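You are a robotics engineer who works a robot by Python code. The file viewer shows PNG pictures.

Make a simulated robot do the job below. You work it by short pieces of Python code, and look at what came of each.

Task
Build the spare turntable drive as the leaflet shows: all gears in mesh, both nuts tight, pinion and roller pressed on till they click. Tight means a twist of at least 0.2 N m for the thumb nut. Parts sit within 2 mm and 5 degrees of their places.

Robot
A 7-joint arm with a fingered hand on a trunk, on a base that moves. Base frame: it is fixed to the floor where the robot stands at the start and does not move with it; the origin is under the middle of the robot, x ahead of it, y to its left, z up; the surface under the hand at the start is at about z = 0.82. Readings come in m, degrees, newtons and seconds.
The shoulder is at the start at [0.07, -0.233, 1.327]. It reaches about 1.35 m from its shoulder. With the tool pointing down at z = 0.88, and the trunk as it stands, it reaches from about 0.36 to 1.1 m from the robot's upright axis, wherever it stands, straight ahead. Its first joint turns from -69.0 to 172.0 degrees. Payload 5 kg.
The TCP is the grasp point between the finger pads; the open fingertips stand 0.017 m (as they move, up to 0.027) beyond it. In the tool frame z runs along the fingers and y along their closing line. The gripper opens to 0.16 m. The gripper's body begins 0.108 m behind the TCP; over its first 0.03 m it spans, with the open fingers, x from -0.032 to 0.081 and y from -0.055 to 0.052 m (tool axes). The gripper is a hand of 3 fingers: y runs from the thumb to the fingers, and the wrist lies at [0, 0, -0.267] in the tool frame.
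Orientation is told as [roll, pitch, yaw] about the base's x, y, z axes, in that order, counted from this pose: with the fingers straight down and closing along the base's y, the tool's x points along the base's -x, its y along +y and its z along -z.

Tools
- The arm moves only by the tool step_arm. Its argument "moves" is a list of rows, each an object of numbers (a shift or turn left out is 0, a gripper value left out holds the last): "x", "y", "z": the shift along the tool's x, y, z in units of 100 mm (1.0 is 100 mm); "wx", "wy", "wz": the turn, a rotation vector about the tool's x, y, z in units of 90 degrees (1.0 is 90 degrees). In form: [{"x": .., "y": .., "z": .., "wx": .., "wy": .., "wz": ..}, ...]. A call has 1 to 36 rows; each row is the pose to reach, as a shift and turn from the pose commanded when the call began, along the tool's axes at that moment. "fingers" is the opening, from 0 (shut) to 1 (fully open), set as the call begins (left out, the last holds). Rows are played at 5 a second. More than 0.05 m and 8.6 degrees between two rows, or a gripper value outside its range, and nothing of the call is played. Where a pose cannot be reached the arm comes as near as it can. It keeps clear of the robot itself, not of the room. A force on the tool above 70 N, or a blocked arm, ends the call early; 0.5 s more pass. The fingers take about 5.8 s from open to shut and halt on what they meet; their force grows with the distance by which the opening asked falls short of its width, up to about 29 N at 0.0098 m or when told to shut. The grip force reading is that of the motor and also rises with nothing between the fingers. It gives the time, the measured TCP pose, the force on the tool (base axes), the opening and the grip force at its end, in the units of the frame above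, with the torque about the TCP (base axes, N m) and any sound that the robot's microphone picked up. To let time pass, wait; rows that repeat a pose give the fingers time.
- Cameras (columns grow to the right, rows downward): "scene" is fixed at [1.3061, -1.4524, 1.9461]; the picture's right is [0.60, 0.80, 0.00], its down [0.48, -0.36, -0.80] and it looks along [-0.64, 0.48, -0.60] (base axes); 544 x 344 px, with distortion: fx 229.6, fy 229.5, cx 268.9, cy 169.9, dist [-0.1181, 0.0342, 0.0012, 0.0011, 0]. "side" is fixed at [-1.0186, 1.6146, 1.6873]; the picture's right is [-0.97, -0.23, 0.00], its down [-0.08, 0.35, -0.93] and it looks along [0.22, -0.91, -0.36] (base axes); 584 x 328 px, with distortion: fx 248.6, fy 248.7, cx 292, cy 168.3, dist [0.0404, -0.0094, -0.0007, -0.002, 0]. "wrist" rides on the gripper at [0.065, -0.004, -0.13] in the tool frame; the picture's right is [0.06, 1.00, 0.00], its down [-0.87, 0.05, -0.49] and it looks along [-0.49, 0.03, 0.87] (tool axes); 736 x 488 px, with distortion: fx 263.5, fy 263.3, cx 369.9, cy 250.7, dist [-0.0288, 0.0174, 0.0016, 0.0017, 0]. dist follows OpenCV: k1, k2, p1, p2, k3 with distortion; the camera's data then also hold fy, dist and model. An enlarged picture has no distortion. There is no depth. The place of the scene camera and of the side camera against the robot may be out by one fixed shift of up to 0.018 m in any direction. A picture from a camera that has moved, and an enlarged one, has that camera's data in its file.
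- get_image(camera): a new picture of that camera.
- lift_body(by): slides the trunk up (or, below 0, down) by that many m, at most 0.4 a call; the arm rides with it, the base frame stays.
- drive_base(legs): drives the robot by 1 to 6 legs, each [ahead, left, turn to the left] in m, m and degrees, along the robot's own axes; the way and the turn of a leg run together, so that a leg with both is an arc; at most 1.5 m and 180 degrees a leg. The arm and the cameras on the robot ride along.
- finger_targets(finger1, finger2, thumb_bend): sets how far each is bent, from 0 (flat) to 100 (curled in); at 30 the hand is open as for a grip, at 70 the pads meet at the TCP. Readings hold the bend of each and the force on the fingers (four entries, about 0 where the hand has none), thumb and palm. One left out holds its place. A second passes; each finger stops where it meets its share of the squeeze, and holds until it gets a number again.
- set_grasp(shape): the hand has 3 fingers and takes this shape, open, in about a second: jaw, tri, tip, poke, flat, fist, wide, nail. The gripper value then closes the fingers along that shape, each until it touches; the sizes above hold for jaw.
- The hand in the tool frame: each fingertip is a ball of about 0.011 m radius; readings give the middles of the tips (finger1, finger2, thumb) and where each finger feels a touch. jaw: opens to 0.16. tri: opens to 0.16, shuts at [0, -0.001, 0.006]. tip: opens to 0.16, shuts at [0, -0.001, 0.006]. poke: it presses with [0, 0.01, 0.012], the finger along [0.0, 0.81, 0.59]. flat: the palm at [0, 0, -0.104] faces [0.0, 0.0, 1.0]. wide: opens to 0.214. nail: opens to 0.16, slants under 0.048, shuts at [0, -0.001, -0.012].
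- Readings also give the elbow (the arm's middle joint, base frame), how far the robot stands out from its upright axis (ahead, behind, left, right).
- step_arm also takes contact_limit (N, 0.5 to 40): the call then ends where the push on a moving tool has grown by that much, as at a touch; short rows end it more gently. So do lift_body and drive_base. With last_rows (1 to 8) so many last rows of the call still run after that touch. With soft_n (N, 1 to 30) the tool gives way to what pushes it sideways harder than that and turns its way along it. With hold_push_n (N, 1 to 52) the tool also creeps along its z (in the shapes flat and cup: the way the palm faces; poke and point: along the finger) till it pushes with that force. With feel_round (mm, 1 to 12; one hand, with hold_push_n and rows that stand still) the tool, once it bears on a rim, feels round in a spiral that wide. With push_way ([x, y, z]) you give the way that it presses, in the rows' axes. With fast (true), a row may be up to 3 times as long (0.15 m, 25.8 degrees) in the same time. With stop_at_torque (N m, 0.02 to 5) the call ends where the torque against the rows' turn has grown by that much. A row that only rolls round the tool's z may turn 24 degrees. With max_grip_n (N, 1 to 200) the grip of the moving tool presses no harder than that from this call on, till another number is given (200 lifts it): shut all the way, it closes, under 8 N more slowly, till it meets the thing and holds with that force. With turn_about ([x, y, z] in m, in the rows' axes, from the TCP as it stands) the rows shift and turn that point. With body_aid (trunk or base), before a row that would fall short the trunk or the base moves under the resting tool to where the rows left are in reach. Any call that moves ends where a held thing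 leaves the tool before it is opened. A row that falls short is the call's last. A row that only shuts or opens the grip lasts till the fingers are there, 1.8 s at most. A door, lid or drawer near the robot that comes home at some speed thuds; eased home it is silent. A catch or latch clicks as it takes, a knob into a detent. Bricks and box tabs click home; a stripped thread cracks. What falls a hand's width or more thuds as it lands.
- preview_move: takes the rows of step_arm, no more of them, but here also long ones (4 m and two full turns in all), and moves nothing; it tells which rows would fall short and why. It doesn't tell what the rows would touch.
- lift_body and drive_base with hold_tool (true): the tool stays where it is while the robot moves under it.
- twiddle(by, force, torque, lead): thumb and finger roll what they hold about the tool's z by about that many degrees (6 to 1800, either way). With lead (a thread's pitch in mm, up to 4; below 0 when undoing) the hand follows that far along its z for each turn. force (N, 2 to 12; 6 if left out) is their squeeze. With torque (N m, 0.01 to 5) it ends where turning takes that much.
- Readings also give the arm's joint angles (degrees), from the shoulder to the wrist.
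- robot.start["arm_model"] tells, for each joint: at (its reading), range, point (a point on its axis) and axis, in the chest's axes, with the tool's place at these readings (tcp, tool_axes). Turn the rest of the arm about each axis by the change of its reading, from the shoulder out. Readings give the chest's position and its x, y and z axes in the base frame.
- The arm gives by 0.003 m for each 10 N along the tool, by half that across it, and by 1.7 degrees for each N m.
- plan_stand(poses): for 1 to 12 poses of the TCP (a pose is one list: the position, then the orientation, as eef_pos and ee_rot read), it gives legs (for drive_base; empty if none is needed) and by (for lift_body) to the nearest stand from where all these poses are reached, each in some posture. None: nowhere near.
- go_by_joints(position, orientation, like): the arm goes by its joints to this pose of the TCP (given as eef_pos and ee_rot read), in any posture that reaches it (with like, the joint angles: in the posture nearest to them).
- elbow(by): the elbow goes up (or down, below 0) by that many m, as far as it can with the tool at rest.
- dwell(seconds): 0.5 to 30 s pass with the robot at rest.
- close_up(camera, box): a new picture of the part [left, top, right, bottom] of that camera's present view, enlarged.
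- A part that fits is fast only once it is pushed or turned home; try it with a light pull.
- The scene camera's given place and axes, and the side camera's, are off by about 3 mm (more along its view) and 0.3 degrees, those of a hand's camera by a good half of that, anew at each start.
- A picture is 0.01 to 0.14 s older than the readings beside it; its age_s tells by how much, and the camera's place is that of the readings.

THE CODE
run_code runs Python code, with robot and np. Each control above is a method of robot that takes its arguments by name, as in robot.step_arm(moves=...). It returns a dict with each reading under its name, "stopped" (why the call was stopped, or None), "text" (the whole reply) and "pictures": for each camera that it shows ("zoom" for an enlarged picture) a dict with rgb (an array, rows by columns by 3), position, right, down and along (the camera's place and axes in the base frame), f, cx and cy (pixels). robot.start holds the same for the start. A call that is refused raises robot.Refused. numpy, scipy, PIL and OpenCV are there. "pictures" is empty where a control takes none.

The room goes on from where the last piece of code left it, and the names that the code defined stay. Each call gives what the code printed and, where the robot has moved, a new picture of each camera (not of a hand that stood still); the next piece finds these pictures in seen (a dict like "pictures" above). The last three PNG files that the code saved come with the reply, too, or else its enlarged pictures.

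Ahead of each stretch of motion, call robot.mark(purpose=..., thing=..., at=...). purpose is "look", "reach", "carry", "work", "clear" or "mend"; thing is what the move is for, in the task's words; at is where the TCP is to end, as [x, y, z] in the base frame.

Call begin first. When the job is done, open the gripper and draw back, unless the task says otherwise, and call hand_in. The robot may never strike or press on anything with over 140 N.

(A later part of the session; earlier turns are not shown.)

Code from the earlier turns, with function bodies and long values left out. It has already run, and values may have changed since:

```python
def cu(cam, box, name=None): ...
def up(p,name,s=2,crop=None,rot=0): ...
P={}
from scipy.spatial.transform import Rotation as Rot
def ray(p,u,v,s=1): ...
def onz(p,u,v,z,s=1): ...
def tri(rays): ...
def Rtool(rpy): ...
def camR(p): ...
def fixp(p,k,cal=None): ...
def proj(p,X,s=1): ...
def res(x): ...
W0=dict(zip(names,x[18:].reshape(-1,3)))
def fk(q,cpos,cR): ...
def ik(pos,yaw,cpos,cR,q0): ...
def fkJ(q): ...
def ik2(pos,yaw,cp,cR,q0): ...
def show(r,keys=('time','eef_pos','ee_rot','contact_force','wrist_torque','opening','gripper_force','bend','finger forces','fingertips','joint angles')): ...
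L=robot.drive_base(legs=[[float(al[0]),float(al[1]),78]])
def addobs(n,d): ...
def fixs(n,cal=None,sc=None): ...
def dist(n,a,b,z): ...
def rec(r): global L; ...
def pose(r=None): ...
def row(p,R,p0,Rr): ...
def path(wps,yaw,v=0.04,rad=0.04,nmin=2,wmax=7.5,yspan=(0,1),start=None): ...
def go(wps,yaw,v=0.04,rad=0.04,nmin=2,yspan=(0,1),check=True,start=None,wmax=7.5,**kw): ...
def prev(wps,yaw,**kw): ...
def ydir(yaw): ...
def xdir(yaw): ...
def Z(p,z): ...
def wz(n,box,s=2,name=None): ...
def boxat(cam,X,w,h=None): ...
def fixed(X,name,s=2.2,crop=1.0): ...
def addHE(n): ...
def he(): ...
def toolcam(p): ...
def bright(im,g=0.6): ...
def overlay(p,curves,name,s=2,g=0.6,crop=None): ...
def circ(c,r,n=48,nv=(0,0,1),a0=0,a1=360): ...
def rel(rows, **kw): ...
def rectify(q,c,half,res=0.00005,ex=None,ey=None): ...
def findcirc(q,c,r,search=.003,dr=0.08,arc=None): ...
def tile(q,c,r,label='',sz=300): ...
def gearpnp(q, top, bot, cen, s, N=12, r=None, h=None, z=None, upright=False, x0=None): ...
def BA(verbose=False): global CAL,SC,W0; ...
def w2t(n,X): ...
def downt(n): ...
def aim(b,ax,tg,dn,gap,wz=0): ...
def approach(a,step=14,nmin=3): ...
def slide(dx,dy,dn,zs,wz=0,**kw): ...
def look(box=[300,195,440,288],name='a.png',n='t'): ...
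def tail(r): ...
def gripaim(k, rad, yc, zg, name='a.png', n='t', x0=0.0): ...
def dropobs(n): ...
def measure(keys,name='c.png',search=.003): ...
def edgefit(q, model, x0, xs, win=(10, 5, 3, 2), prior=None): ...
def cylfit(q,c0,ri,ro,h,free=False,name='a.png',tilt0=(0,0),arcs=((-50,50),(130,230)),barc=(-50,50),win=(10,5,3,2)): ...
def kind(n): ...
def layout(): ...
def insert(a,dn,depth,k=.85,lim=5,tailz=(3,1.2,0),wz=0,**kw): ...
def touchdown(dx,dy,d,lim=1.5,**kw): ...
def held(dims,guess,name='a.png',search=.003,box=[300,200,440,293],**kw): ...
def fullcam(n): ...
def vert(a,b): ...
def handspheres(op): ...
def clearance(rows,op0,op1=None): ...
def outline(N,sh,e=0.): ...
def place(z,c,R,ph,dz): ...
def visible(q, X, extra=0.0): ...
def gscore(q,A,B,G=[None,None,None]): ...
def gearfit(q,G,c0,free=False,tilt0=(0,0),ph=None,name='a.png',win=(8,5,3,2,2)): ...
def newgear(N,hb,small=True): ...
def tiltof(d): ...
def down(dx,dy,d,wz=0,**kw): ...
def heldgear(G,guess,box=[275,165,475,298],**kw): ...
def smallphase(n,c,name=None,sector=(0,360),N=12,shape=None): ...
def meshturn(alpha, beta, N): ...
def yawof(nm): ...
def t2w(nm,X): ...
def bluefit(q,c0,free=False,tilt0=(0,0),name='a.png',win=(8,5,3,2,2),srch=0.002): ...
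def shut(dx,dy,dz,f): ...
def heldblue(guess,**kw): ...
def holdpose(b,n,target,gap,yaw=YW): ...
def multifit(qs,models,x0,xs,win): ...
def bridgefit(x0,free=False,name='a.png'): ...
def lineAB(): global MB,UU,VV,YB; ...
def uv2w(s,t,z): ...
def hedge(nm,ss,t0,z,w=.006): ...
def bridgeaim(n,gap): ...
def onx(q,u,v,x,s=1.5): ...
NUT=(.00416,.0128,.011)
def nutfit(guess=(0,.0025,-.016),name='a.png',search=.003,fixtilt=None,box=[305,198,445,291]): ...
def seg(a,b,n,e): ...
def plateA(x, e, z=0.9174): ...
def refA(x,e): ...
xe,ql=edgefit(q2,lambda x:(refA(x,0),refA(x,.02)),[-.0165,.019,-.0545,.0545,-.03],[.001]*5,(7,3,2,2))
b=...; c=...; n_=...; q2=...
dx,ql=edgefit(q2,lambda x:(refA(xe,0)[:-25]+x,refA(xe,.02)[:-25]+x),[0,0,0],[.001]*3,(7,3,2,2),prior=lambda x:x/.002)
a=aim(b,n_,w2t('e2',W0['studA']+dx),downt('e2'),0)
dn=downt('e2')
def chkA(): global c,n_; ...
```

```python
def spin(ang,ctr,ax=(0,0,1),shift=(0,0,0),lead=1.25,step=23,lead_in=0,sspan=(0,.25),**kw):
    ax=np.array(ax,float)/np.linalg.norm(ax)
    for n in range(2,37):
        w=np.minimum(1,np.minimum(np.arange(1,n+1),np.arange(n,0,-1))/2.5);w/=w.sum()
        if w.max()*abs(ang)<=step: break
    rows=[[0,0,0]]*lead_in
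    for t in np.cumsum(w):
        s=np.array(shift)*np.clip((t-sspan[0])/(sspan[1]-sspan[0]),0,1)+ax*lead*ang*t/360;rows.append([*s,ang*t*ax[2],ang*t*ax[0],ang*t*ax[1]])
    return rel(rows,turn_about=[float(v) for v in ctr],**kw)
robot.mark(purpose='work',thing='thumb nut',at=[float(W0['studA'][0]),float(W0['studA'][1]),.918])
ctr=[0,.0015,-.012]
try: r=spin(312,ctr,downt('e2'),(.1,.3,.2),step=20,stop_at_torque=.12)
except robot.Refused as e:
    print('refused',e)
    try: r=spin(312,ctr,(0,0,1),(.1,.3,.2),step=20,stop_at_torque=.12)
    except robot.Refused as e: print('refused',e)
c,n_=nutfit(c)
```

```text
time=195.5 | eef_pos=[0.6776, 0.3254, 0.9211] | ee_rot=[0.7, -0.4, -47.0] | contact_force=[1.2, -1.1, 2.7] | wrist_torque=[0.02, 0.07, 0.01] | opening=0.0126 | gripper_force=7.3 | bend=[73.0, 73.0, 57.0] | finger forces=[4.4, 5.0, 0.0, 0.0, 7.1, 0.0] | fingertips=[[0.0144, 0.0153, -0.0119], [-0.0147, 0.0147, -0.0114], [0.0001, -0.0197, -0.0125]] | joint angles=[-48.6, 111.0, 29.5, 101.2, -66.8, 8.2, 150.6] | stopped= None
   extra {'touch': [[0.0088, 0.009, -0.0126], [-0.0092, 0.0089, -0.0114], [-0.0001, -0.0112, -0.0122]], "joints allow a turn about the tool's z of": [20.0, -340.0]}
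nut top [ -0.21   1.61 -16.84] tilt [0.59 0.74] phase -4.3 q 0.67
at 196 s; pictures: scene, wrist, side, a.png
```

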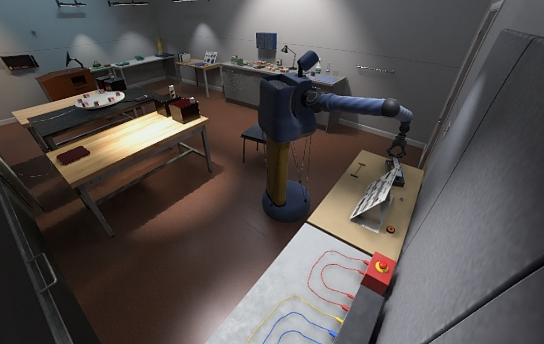

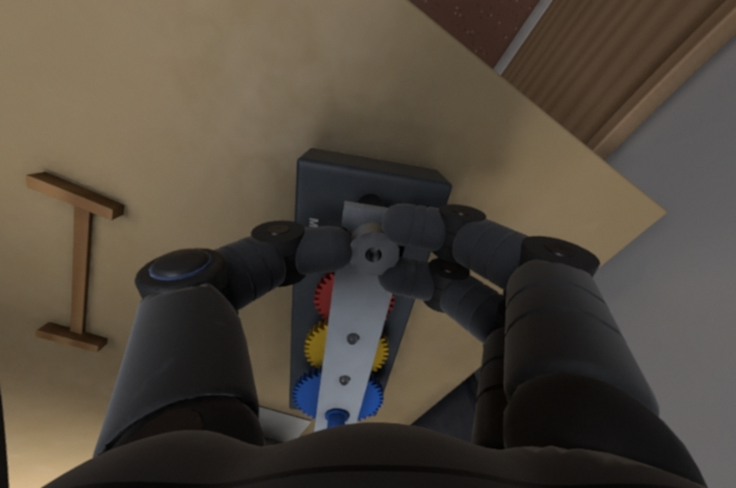

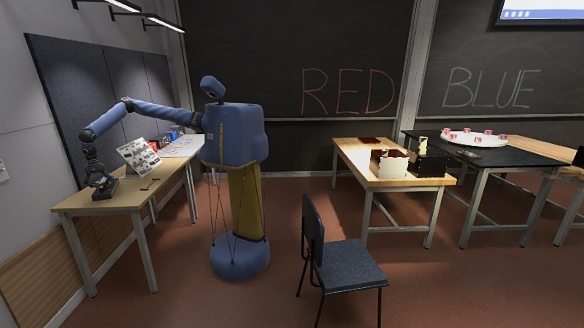

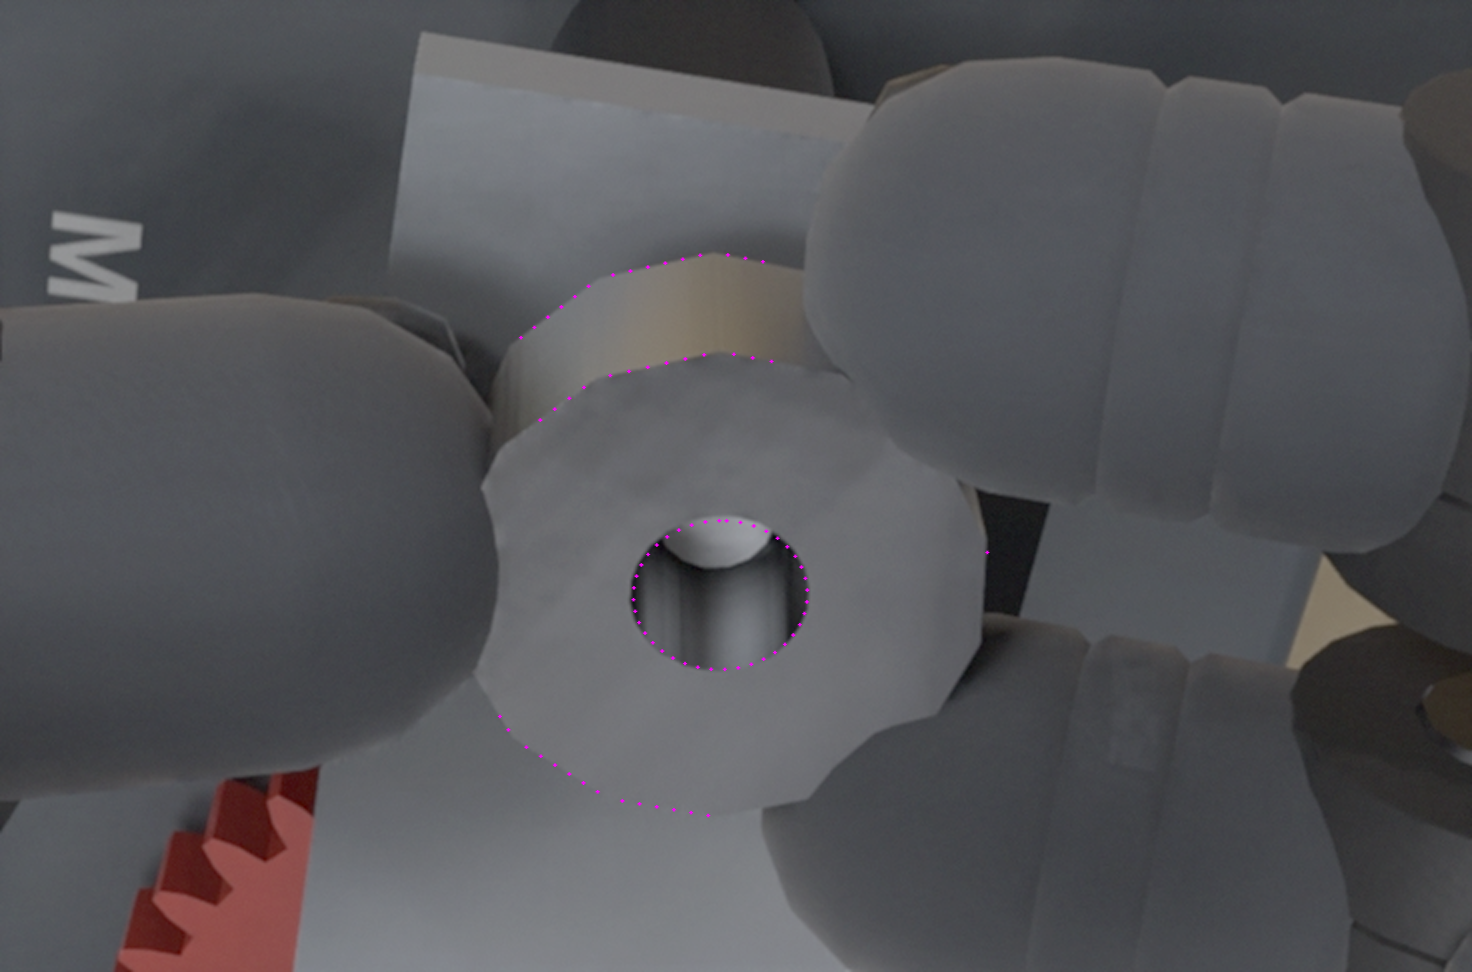

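```python
def studdepth(lo=.003,hi=.012,name='a.png'):
    # nut hole and stud tip from a close view; returns the stud tip's depth under the nut's top
    wz('s',[312,212,435,294]);q=toolcam(P['s']);d=downt('s');h,_=findcirc(q,c,NUT[0],.0008,dr=.02,arc=(40,320))
    ds=np.arange(lo,hi,.00005);sc=[gscore(q,circ(h+d*k,.00295,30,d,115,245),circ(h+d*k,.00295,30,d,116,246)) for k in ds];k=ds[int(np.argmax(sc))]
    if name: overlay(q,[circ(h,NUT[0]),circ(h+d*k,.00295,20,d,100,260)],name,crop=(400,200,1100,800))
    print('hole',(h*1000).round(2),'stud depth',round(k*1000,2),'left to go ~',round((k-.0043)*1000,2));return k
k=studdepth()
q=toolcam(P['t']);print(onx(q,718,551,-.00013-.00295,2),onx(q,718,568,-.00021-.00295,2), L['elbow'])
```

```text
hole [ -0.2    1.56 -16.84] stud depth 7.65 left to go ~ 3.35
[-3.08    1.8298 -7.4094] [-3.16    1.8152 -9.0248] [0.6815, -0.0749, 1.447]
at 196 s; pictures: a.png
```

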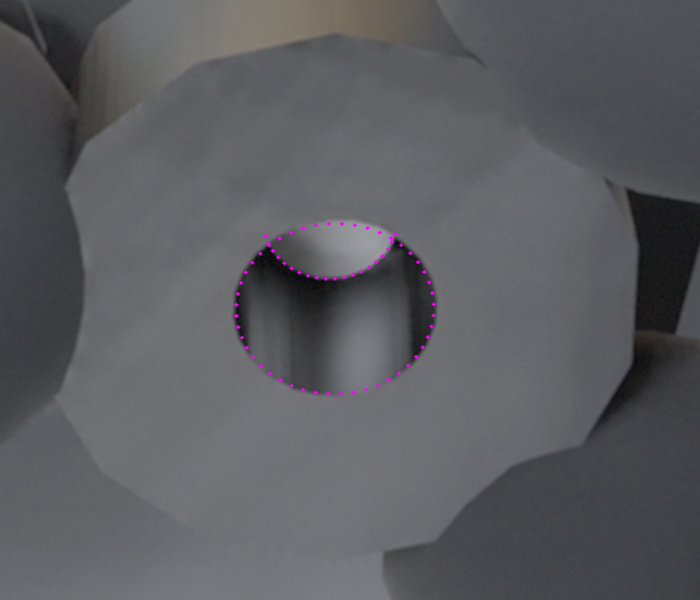

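```python
def rewind(ang,ctr,ax,shift=(0,0,0),op=.026,level=True,step=23):
    ax=np.array(ax,float)/np.linalg.norm(ax);lv=np.cross([0,0,1],ax)*level
    for n in range(2,37):
        w=np.minimum(1,np.minimum(np.arange(1,n+1),np.arange(n,0,-1))/2.5);w/=w.sum()
        if w.max()*abs(ang)<=step: break
    rows=[[0,0,0]]*2
    for t in np.cumsum(w):
        rv=np.degrees((Rot.from_rotvec(-ax*np.radians(ang*t))*Rot.from_rotvec(lv*t)).as_rotvec());rows.append([*(np.array(shift)*min(1,t*3)),rv[2],rv[0],rv[1]])
    return rel(rows,turn_about=[float(v) for v in ctr],fingers=op/.16)
r=rewind(300,ctr,downt('s'),(0,0,-1.8))
c,n_=nutfit((0,.0015,-.0155));k=studdepth(name='b.png');print(L['elbow'])
```

```text
time=200.5 | eef_pos=[0.6775, 0.3285, 0.9213] | ee_rot=[-0.1, -0.3, -106.6] | contact_force=[-0.5, -0.5, 0.3] | wrist_torque=[0.0, -0.02, 0.03] | opening=0.0252 | gripper_force=0.0 | bend=[69.0, 69.0, 53.0] | finger forces=[0.0, 0.0, 0.0, 0.0, 0.0, 0.0] | fingertips=[[0.0149, 0.0231, -0.0121], [-0.0149, 0.0238, -0.012], [-0.0002, -0.0247, -0.0129]] | joint angles=[-39.3, 135.3, -7.1, 103.5, -30.1, 21.7, -135.9] | stopped= None
   extra {"joints allow a turn about the tool's z of": [320.0, -40.0]}
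nut top [ -1.07   2.06 -15.98] tilt [0.15 0.08] phase -12.1 q 0.94
hole [ -1.08   2.05 -15.98] stud depth 7.7 left to go ~ 3.4
[0.5852, 0.0445, 1.6109]
at 200 s; pictures: scene, wrist, side, a.png, b.png
```

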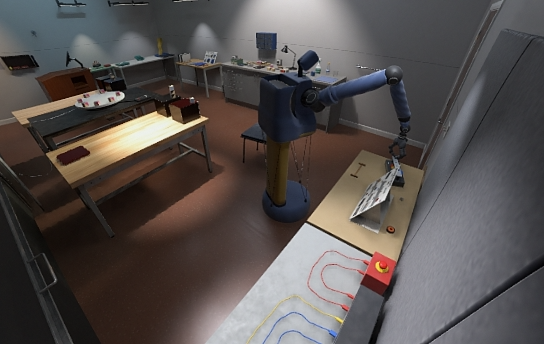

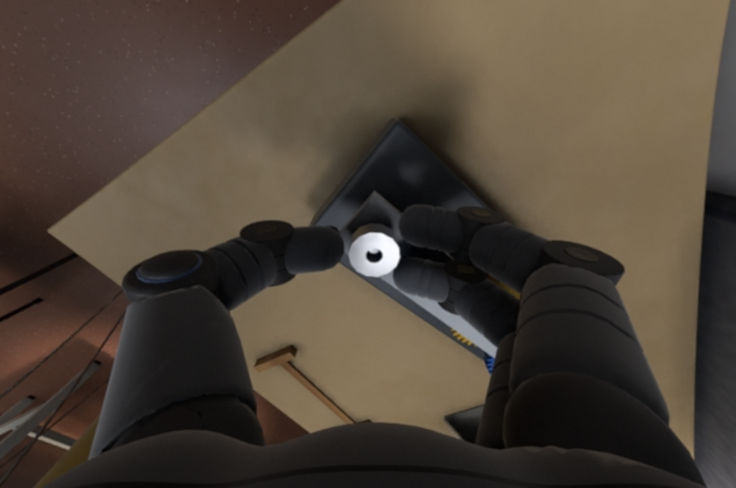

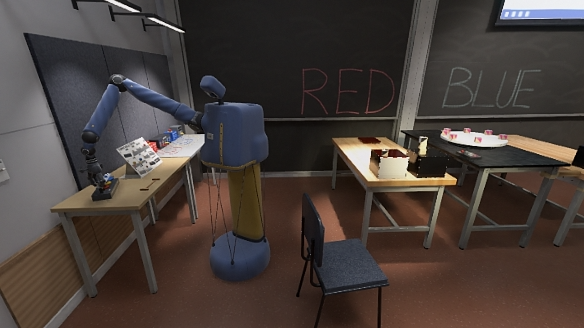

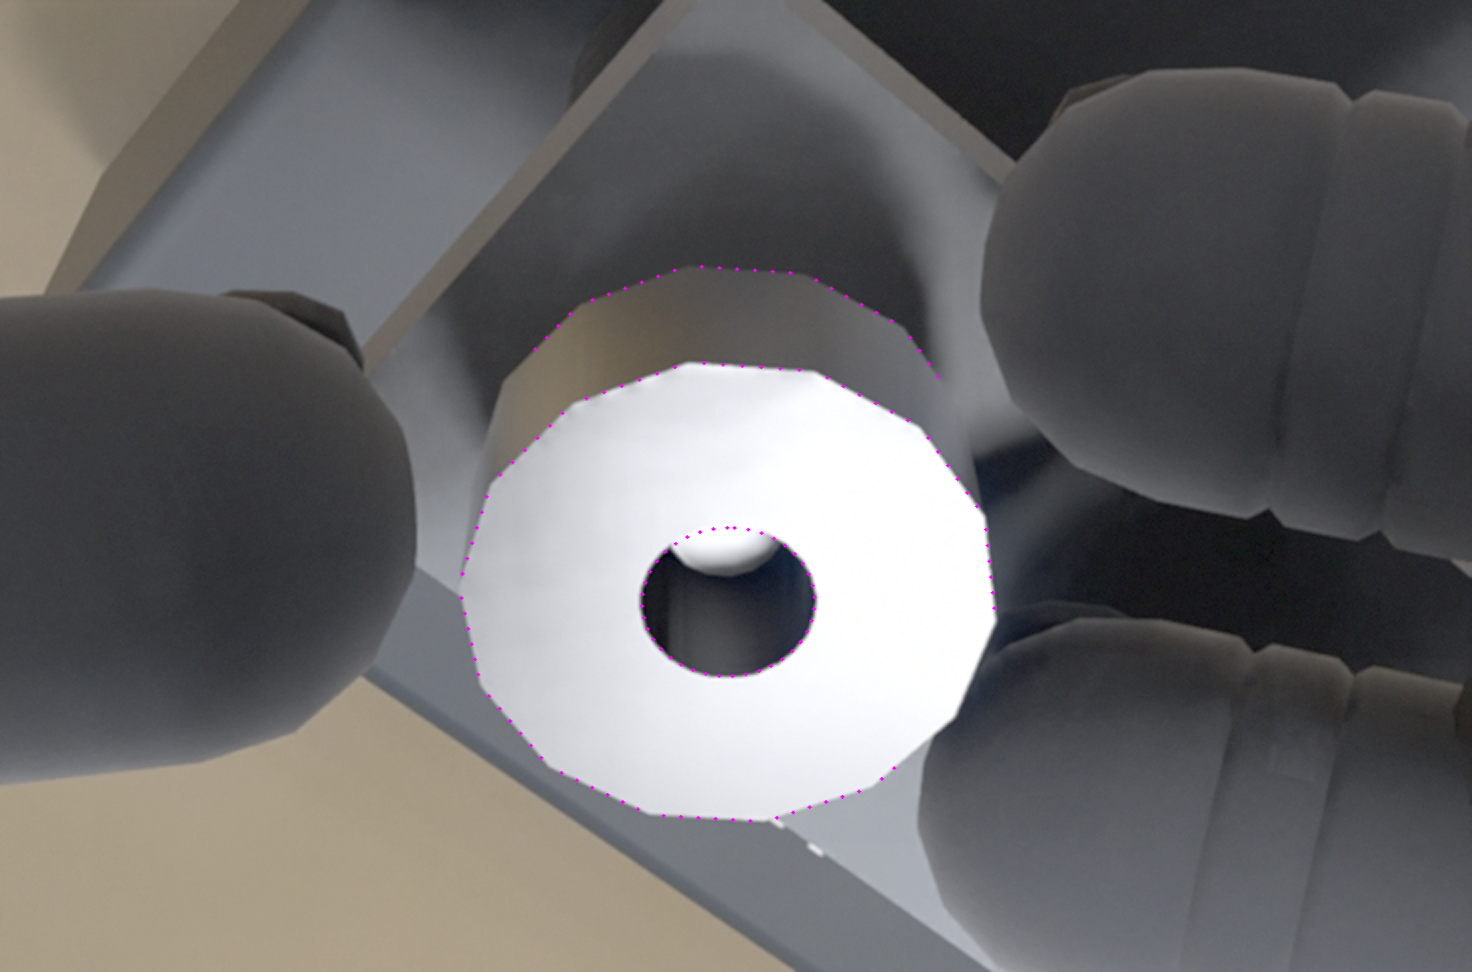

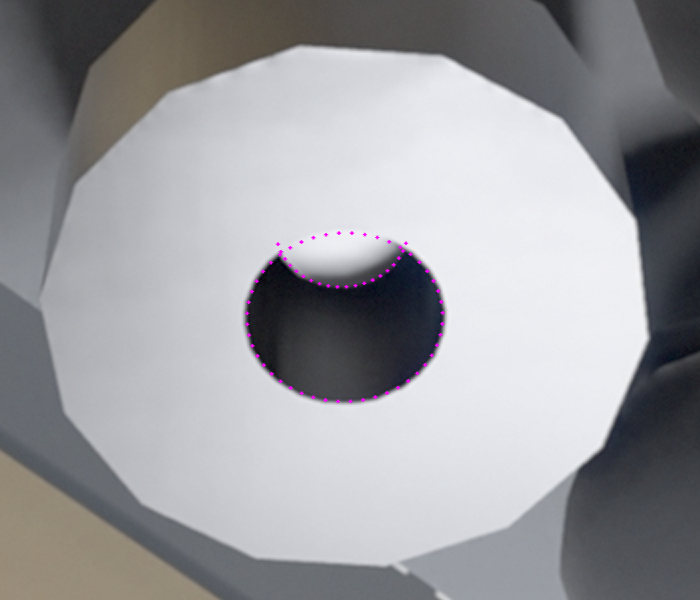

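```python
def stroke(ang,ctr,ax,shift,force=8,lead=1.25,step=22,lead_in=3,**kw):
    ax=np.array(ax,float)/np.linalg.norm(ax)
    for n in range(2,34):
        w=np.minimum(1,np.minimum(np.arange(1,n+1),np.arange(n,0,-1))/2.5);w/=w.sum()
        if w.max()*abs(ang)<=step: break
    rows=[list(shift)]*lead_in
    for t in np.cumsum(w):
        s=np.array(shift)+ax*lead*ang*t/360;rows.append([*s,ang*t*ax[2],ang*t*ax[0],ang*t*ax[1]])
    return rel(rows,turn_about=[float(v) for v in ctr],fingers=0,max_grip_n=force,**kw)
GR=np.array([-.0001,.0016,-.0153])
r=stroke(290,ctr,downt('s'),(c-GR)*1000,stop_at_torque=.12)
c,n_=nutfit(GR);k=studdepth(name='b.png')
if not r['stopped']:
    r=rewind(300,ctr,downt('s'),(0,0,(c-GR)[2]*1000),op=.027)
    c,n_=nutfit(GR);k=studdepth(name='b.png')
```

```text
time=204.5 | eef_pos=[0.6788, 0.324, 0.9221] | ee_rot=[0.1, -0.1, -37.0] | contact_force=[-1.0, 3.6, -0.6] | wrist_torque=[-0.05, -0.01, 0.06] | opening=0.0136 | gripper_force=8.1 | bend=[72.0, 72.0, 57.0] | finger forces=[5.0, 3.5, 0.0, 0.0, 4.8, 0.1] | fingertips=[[0.0141, 0.0163, -0.0121], [-0.015, 0.0162, -0.0123], [-0.0001, -0.0199, -0.0137]] | joint angles=[-49.0, 110.5, 30.4, 100.8, -67.5, 8.7, 140.0] | stopped= None
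   extra {'touch': [[0.0093, 0.0099, -0.012], [-0.0091, 0.0099, -0.012], [0.0007, -0.0104, -0.0142]], "joints allow a turn about the tool's z of": [30.0, -330.0]}
nut top [  0.33   2.29 -15.08] tilt [-0.46  0.7 ] phase 6.7 q 0.74
hole [  0.39   2.32 -15.08] stud depth 6.8 left to go ~ 2.5
time=209.3 | eef_pos=[0.6781, 0.3249, 0.9203] | ee_rot=[0.2, 0.1, -96.7] | contact_force=[-0.3, 0.4, 0.1] | wrist_torque=[-0.01, -0.03, 0.01] | opening=0.0275 | gripper_force=0.0 | bend=[69.0, 69.0, 53.0] | finger forces=[0.0, 0.0, 0.0, 0.1, 0.0, 0.0] | fingertips=[[0.0156, 0.0239, -0.0112], [-0.0154, 0.0246, -0.0124], [0.0005, -0.026, -0.0145]] | joint angles=[-38.9, 135.8, -8.1, 104.1, -29.0, 21.2, -145.3] | stopped= None
   extra {"joints allow a turn about the tool's z of": [330.0, -30.0]}
nut top [  1.41   1.2  -15.81] tilt [ 0.31 -0.09] phase -1.1 q 0.89
hole [  1.4    1.17 -15.81] stud depth 6.85 left to go ~ 2.55
at 209 s; pictures: scene, wrist, side, a.png, b.png
```

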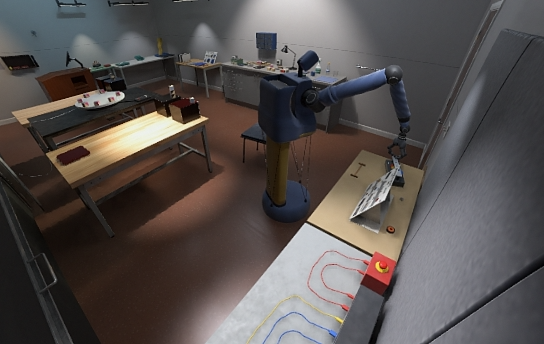

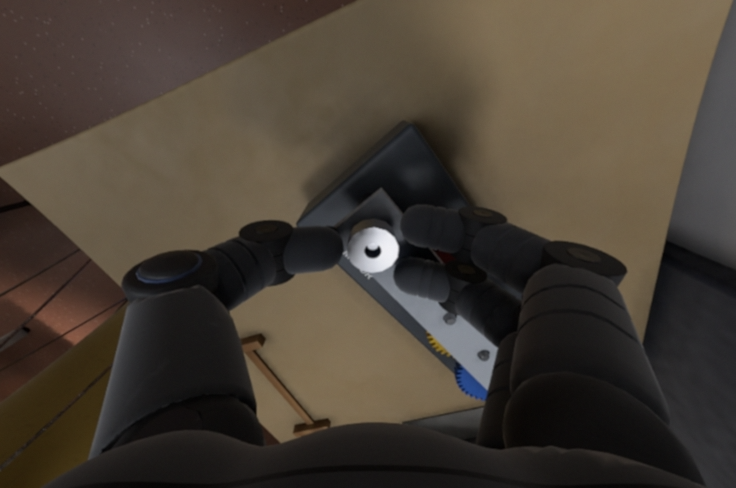

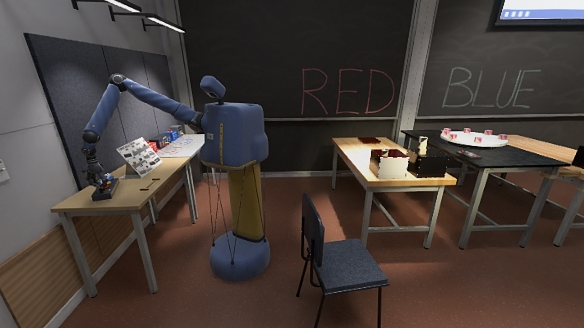

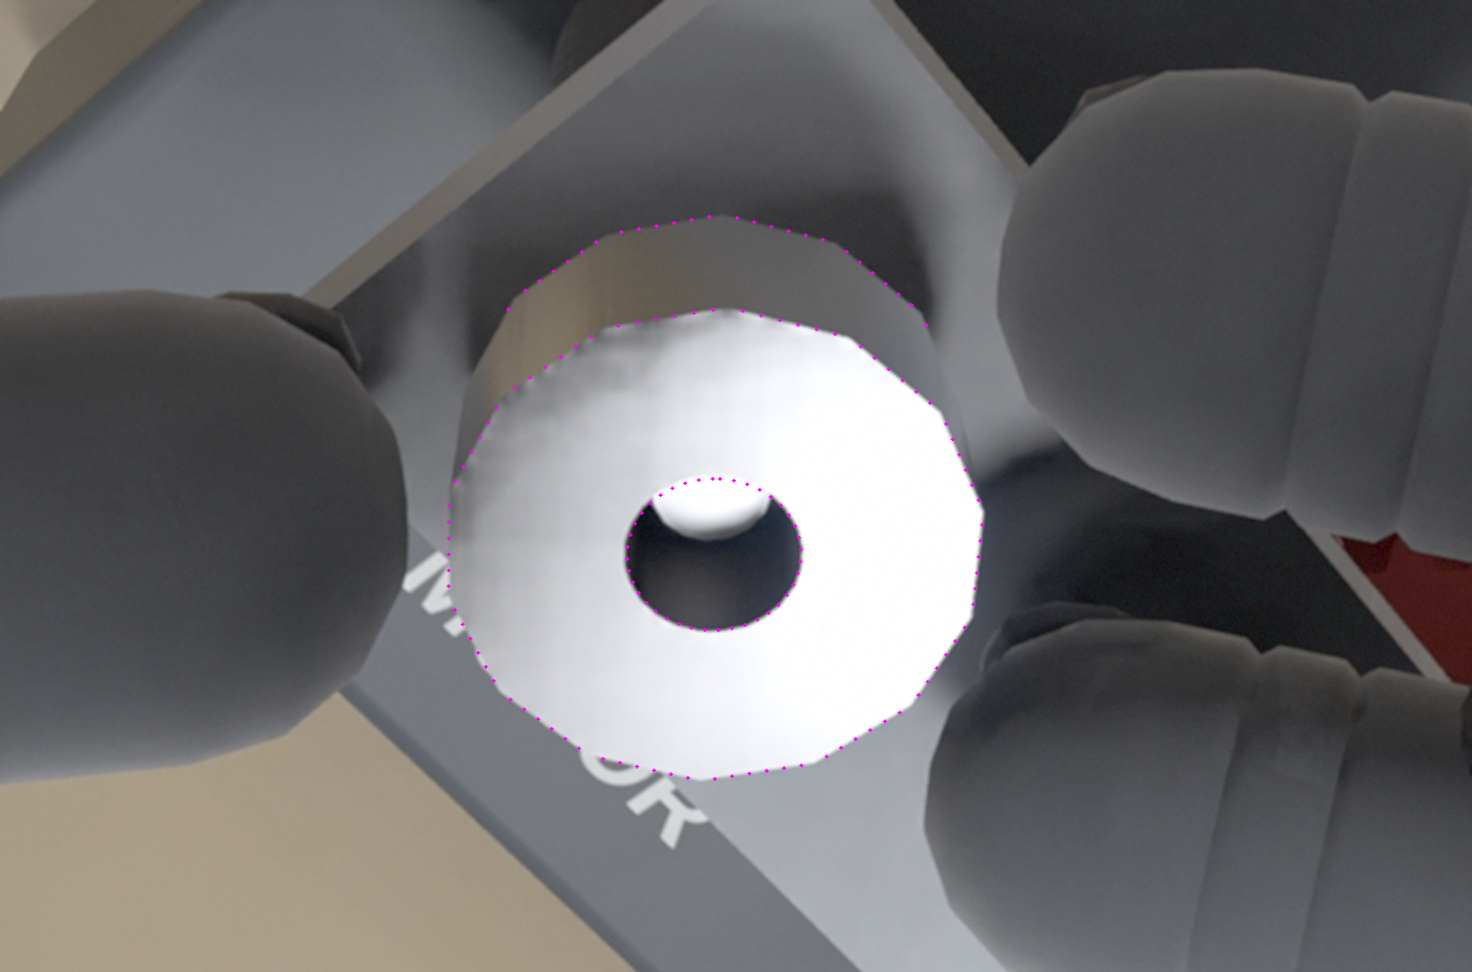

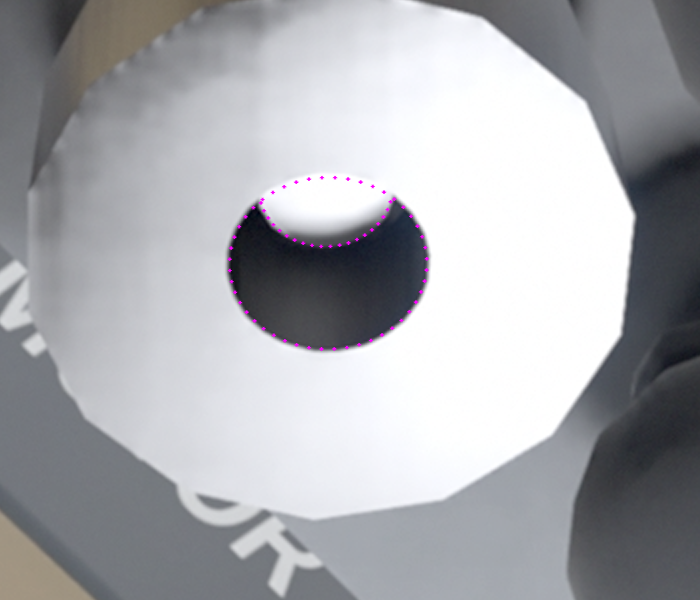

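```python
def cycle(ang=295,gain=.55,op=.027,back=None,**kw):
    global c,n_,k
    e=(c-GR)*1000;assert np.abs(e).max()<3,e
    r=stroke(ang,ctr,downt('s'),e*gain,stop_at_torque=.12,**kw)
    c,n_=nutfit(GR);k=studdepth(lo=.002,name='b.png')
    if r['stopped'] or r.get('heard') or abs(r['wrist_torque'][2])>.1: return False
    r=rewind(back or ang,ctr,downt('s'),(0,0,np.clip((c-GR)[2]*600,-1,1)),op=op,level=.5)
    c,n_=nutfit(GR);k=studdepth(lo=.002,name='b.png');return not r['stopped']
for i in range(2):
    if not cycle(): break
```

```text
time=214.4 | eef_pos=[0.6778, 0.3259, 0.9204] | ee_rot=[0.1, 0.4, -31.8] | contact_force=[0.7, -1.1, 1.0] | wrist_torque=[0.01, 0.02, 0.03] | opening=0.015 | gripper_force=5.4 | bend=[72.0, 72.0, 56.0] | finger forces=[3.1, 3.6, 0.0, 0.1, 6.3, 0.1] | fingertips=[[0.0149, 0.017, -0.0115], [-0.0141, 0.0162, -0.0119], [0.0007, -0.0215, -0.0135]] | joint angles=[-49.2, 110.4, 30.4, 100.6, -67.2, 9.0, 134.5] | stopped= None
   extra {'touch': [[0.0089, 0.0116, -0.0115], [-0.0097, 0.0099, -0.0117], [0.0021, -0.0115, -0.0131]], "joints allow a turn about the tool's z of": [40.0, -330.0]}
nut top [  0.48   1.57 -15.46] tilt [-0.18  0.05] phase -1.1 q 0.7
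hole [  0.49   1.55 -15.46] stud depth 5.75 left to go ~ 1.45
time=219.1 | eef_pos=[0.6777, 0.3254, 0.9203] | ee_rot=[0.3, -0.2, -96.8] | contact_force=[0.8, -0.7, -0.5] | wrist_torque=[0.01, -0.01, 0.02] | opening=0.0257 | gripper_force=0.0 | bend=[69.0, 68.0, 53.0] | finger forces=[0.0, 0.0, 0.1, 0.0, 0.1, 0.1] | fingertips=[[0.0153, 0.0237, -0.0126], [-0.0156, 0.0242, -0.0122], [-0.0006, -0.0254, -0.0128]] | joint angles=[-39.0, 135.5, -7.6, 103.9, -29.9, 21.2, -145.6] | stopped= None
   extra {"joints allow a turn about the tool's z of": [330.0, -30.0]}
nut top [  0.96   1.32 -15.16] tilt [0.44 0.13] phase 11.5 q 0.89
hole [  0.98   1.29 -15.16] stud depth 5.7 left to go ~ 1.4
time=224.2 | eef_pos=[0.6779, 0.3252, 0.9187] | ee_rot=[0.6, 0.0, -32.1] | contact_force=[1.6, 0.8, 0.3] | wrist_torque=[-0.01, 0.02, 0.07] | opening=0.0128 | gripper_force=6.8 | bend=[73.0, 72.0, 56.0] | finger forces=[5.1, 4.5, 0.1, 0.0, 4.8, 0.1] | fingertips=[[0.0146, 0.0136, -0.0114], [-0.0153, 0.0164, -0.0121], [0.0007, -0.0193, -0.0137]] | joint angles=[-49.2, 110.3, 30.3, 101.0, -66.8, 8.2, 135.3] | stopped= None
   extra {'touch': [[0.009, 0.0083, -0.0119], [-0.0082, 0.0096, -0.0125], [0.0002, -0.0121, -0.0127]], "joints allow a turn about the tool's z of": [40.0, -330.0]}
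nut top [ -0.57   1.57 -15.66] tilt [0.54 0.29] phase 3.8 q 0.69
hole [ -0.57   1.51 -15.66] stud depth 4.75 left to go ~ 0.45
time=229.0 | eef_pos=[0.6781, 0.3271, 0.9193] | ee_rot=[0.0, -0.2, -96.9] | contact_force=[0.5, 0.5, -0.3] | wrist_torque=[-0.02, 0.0, 0.0] | opening=0.0256 | gripper_force=0.1 | bend=[68.0, 68.0, 53.0] | finger forces=[0.0, 0.0, 0.0, 0.0, 0.0, 0.0] | fingertips=[[0.0146, 0.0243, -0.0104], [-0.015, 0.0242, -0.0118], [-0.0003, -0.0255, -0.0134]] | joint angles=[-39.3, 135.5, -7.5, 103.6, -29.6, 21.7, -145.6] | stopped= None
   extra {"joints allow a turn about the tool's z of": [330.0, -30.0]}
nut top [ -0.35   1.16 -14.78] tilt [0.07 0.07] phase -9.3 q 0.9
hole [ -0.35   1.14 -14.78] stud depth 4.6 left to go ~ 0.3
at 229 s; pictures: scene, wrist, side, a.png, b.png
```

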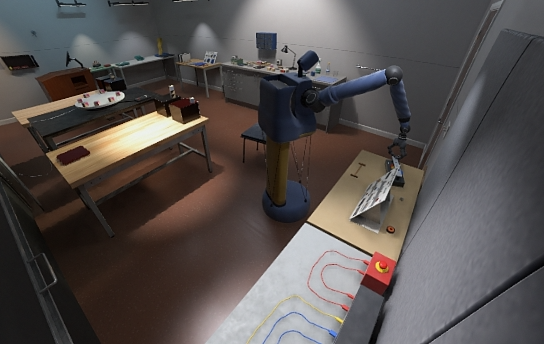

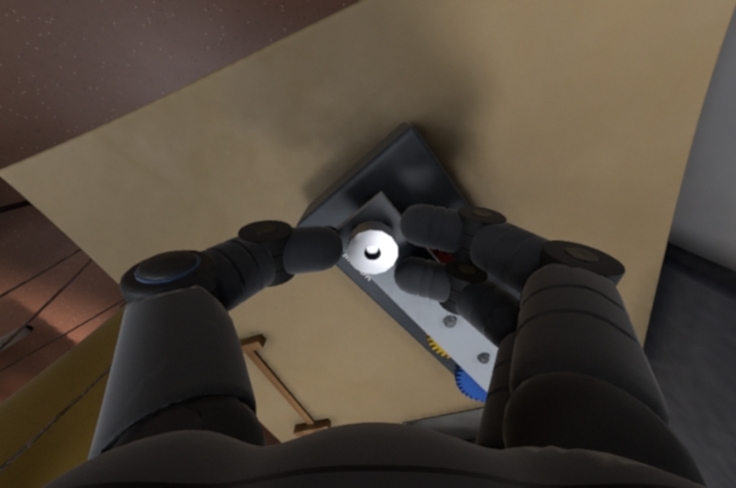

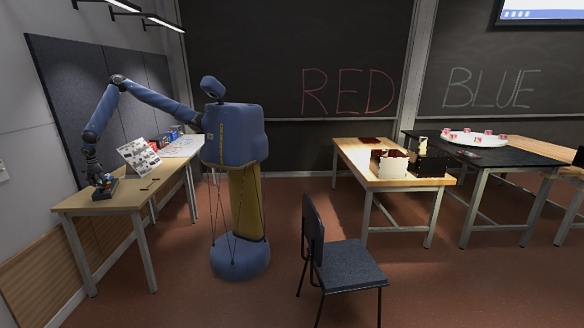

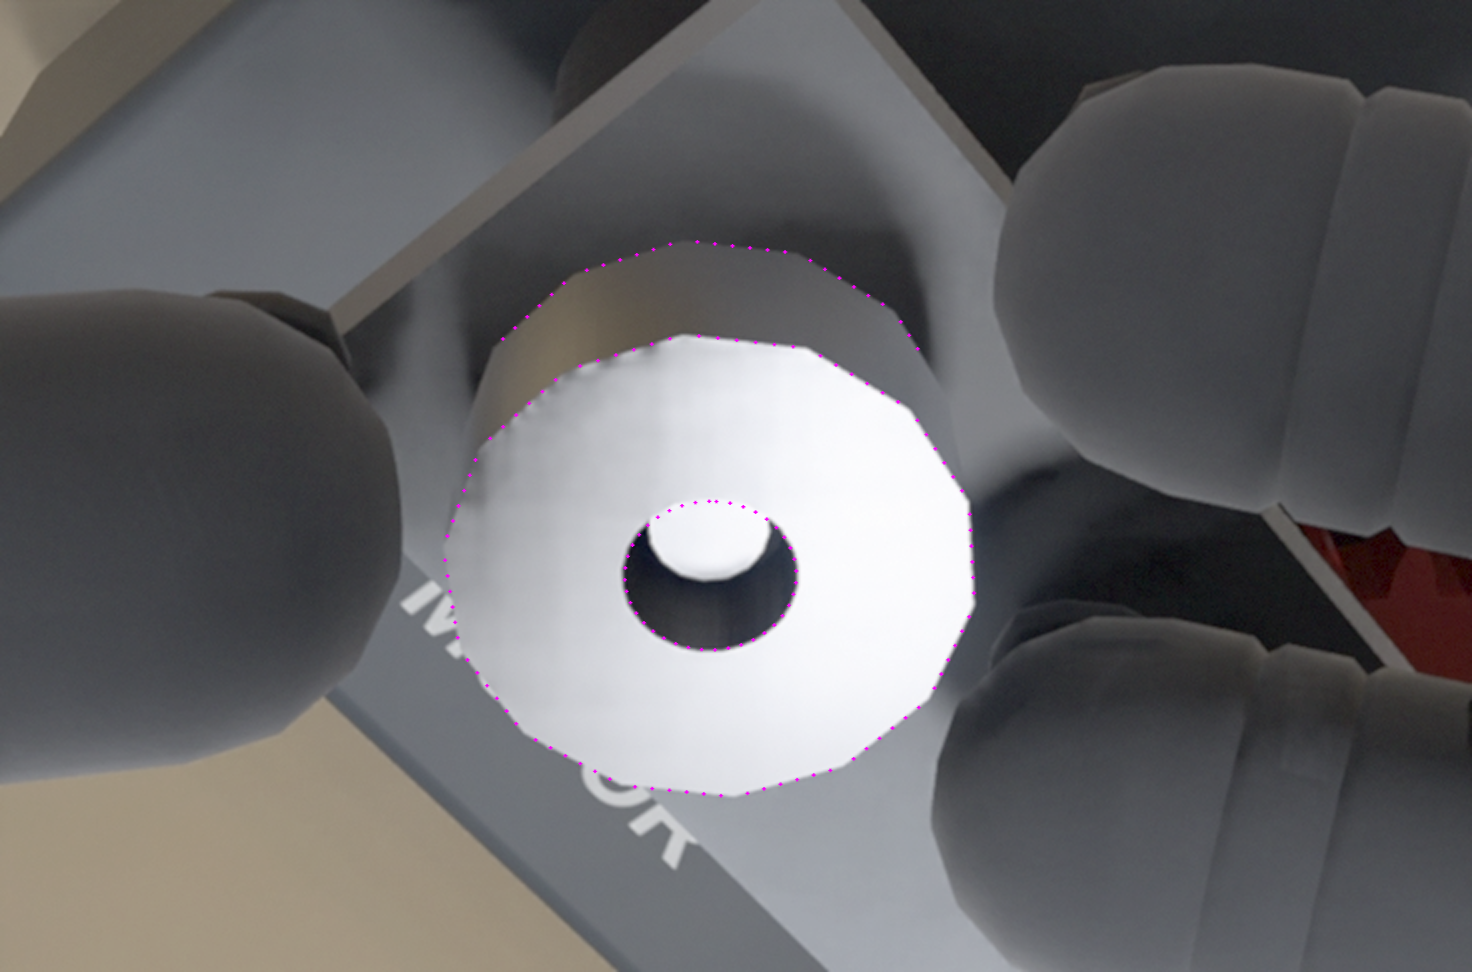

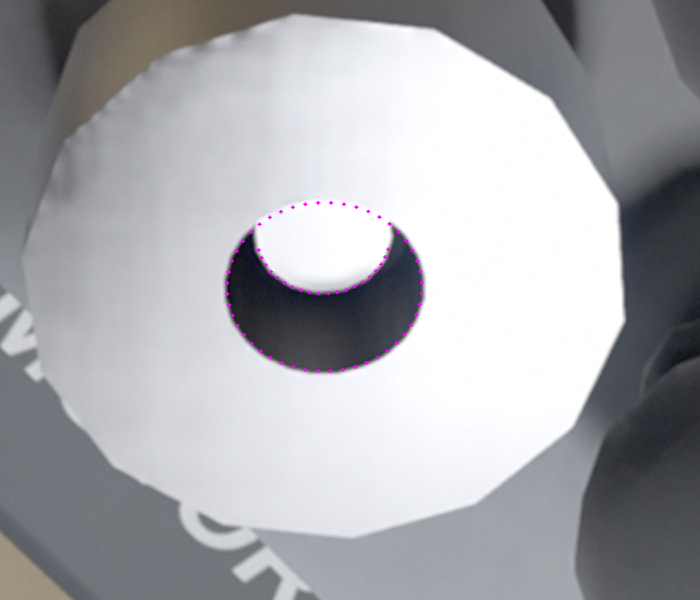

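```python
r=stroke(290,ctr,downt('s'),(c-GR)*550,force=11,step=14,stop_at_torque=.15)
c,n_=nutfit(GR);k=studdepth(lo=.002,name=None)
```

```text
time=235.4 | eef_pos=[0.6791, 0.325, 0.9172] | ee_rot=[0.1, -0.6, -26.9] | contact_force=[-3.9, 0.3, -0.1] | wrist_torque=[0.04, -0.05, 0.04] | opening=0.0135 | gripper_force=10.4 | bend=[73.0, 72.0, 56.0] | finger forces=[6.2, 5.1, 0.0, 0.1, 9.8, 0.0] | fingertips=[[0.0146, 0.0146, -0.0117], [-0.0151, 0.0161, -0.012], [0.0001, -0.0204, -0.0131]] | joint angles=[-49.3, 111.1, 29.7, 100.7, -66.9, 8.7, 130.4] | stopped= None
   extra {'touch': [[0.0078, 0.0108, -0.0125], [-0.0108, 0.0109, -0.0119], [0.001, -0.0124, -0.0133]], "joints allow a turn about the tool's z of": [40.0, -320.0]}
nut top [ -0.69   1.5  -15.18] tilt [-0.12  0.92] phase -7.7 q 0.71
hole [ -0.66   1.45 -15.18] stud depth 3.75 left to go ~ -0.55
at 235 s; pictures: scene, wrist, side, a.png
```

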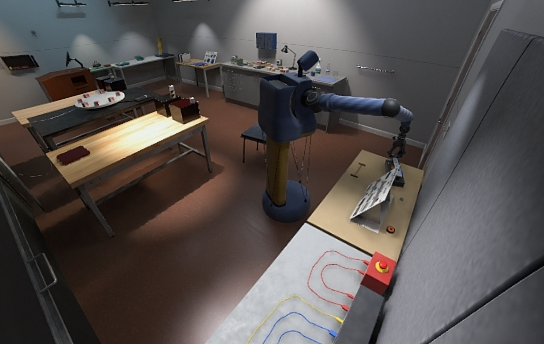

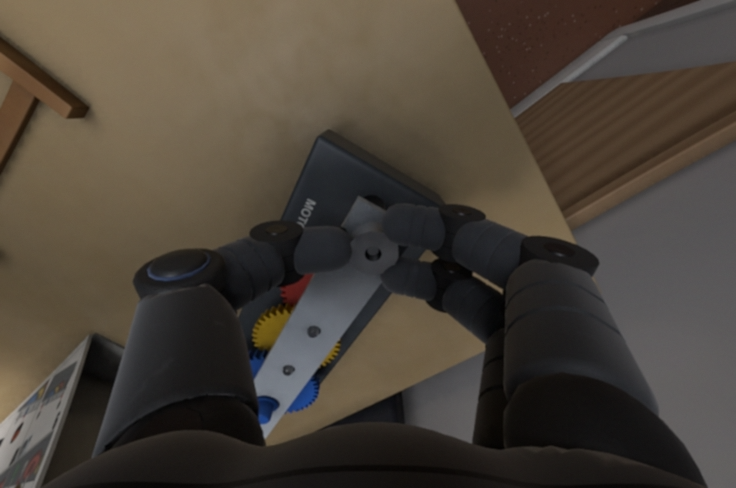

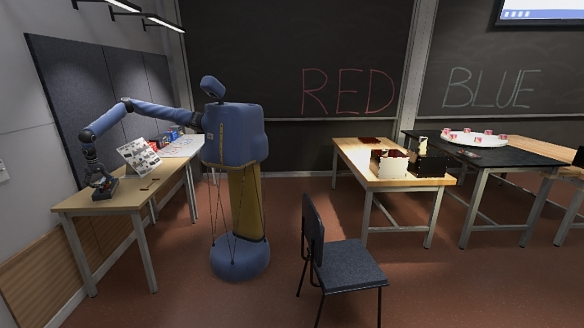

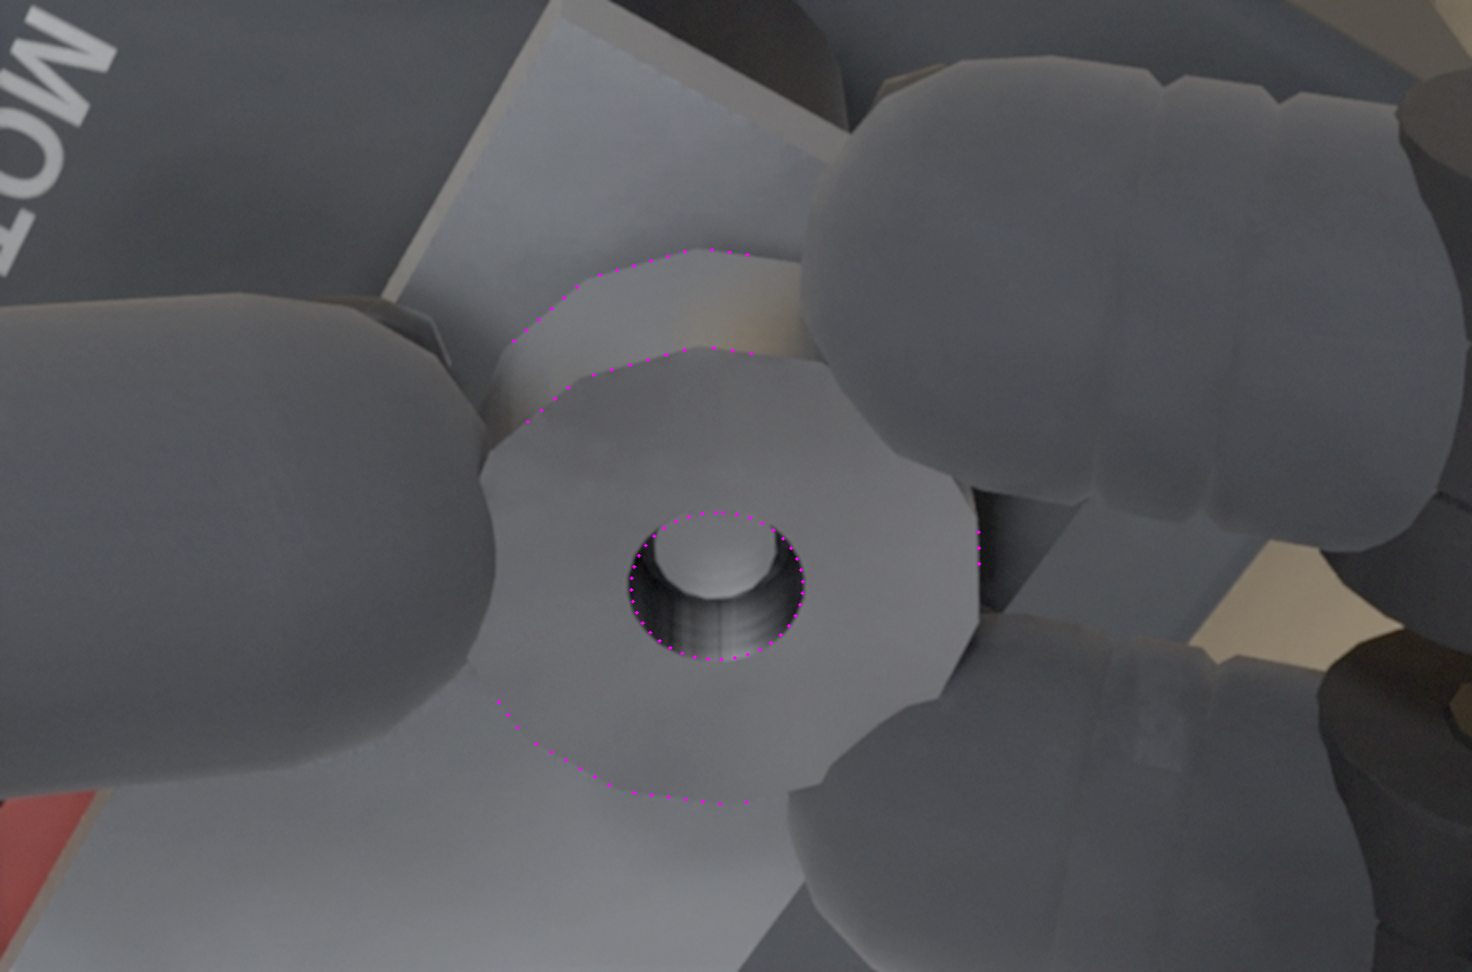

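```python
GR[2]=-.0143
r=rewind(280,ctr,downt('s'),(-.5,0,-.9),op=.027,level=.7)
c,n_=nutfit(GR,name=None)
r=stroke(280,ctr,downt('t'),(c-GR)*550,force=11,step=14,stop_at_torque=.15)
c,n_=nutfit(GR);k=studdepth(lo=.001,name=None)
```

```text
time=240.4 | eef_pos=[0.6773, 0.328, 0.9183] | ee_rot=[-0.1, -0.3, -106.6] | contact_force=[1.0, -0.4, -0.1] | wrist_torque=[-0.03, -0.02, -0.03] | opening=0.0271 | gripper_force=0.0 | bend=[68.0, 69.0, 54.0] | finger forces=[0.1, 0.0, 0.0, 0.0, 0.0, 0.0] | fingertips=[[0.0145, 0.0242, -0.0118], [-0.0151, 0.0241, -0.0119], [-0.0002, -0.0261, -0.0132]] | joint angles=[-39.3, 134.5, -6.5, 103.5, -31.0, 21.3, -136.4] | stopped= None
   extra {"joints allow a turn about the tool's z of": [320.0, -40.0]}
nut top [  0.23   0.99 -15.08] tilt [-0.1   0.01] phase -9.7 q 0.94
time=244.0 | eef_pos=[0.6808, 0.3284, 0.9179] | ee_rot=[-0.1, -0.8, 178.3] | contact_force=[7.7, 0.1, 0.9] | wrist_torque=[0.02, 0.08, 0.05] | opening=0.013 | gripper_force=10.8 | bend=[73.0, 72.0, 56.0] | finger forces=[7.1, 7.5, 0.1, 0.0, 9.3, 0.0] | fingertips=[[0.0146, 0.0137, -0.0116], [-0.0152, 0.0176, -0.0128], [-0.0006, -0.0204, -0.0138]] | joint angles=[-39.4, 124.6, 4.5, 101.9, -45.6, 18.3, -68.0] | stopped= stopped in row 11: the torque grew by the amount asked; the commanded pose is now the measured one
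   extra {'touch': [[0.0079, 0.0097, -0.0121], [-0.011, 0.0105, -0.0115], [0.0011, -0.0113, -0.0138]], "joints allow a turn about the tool's z of": [250.0, -120.0], 'stopped in row 11': 'the torque grew by the amount asked; the commanded pose is now the measured one'}
nut top [ -1.26   1.66 -14.53] tilt [-0.11  0.52] phase 5.4 q 0.86
hole [ -1.27   1.66 -14.53] stud depth 3.4 left to go ~ -0.9
at 244 s; pictures: scene, wrist, side, a.png
```

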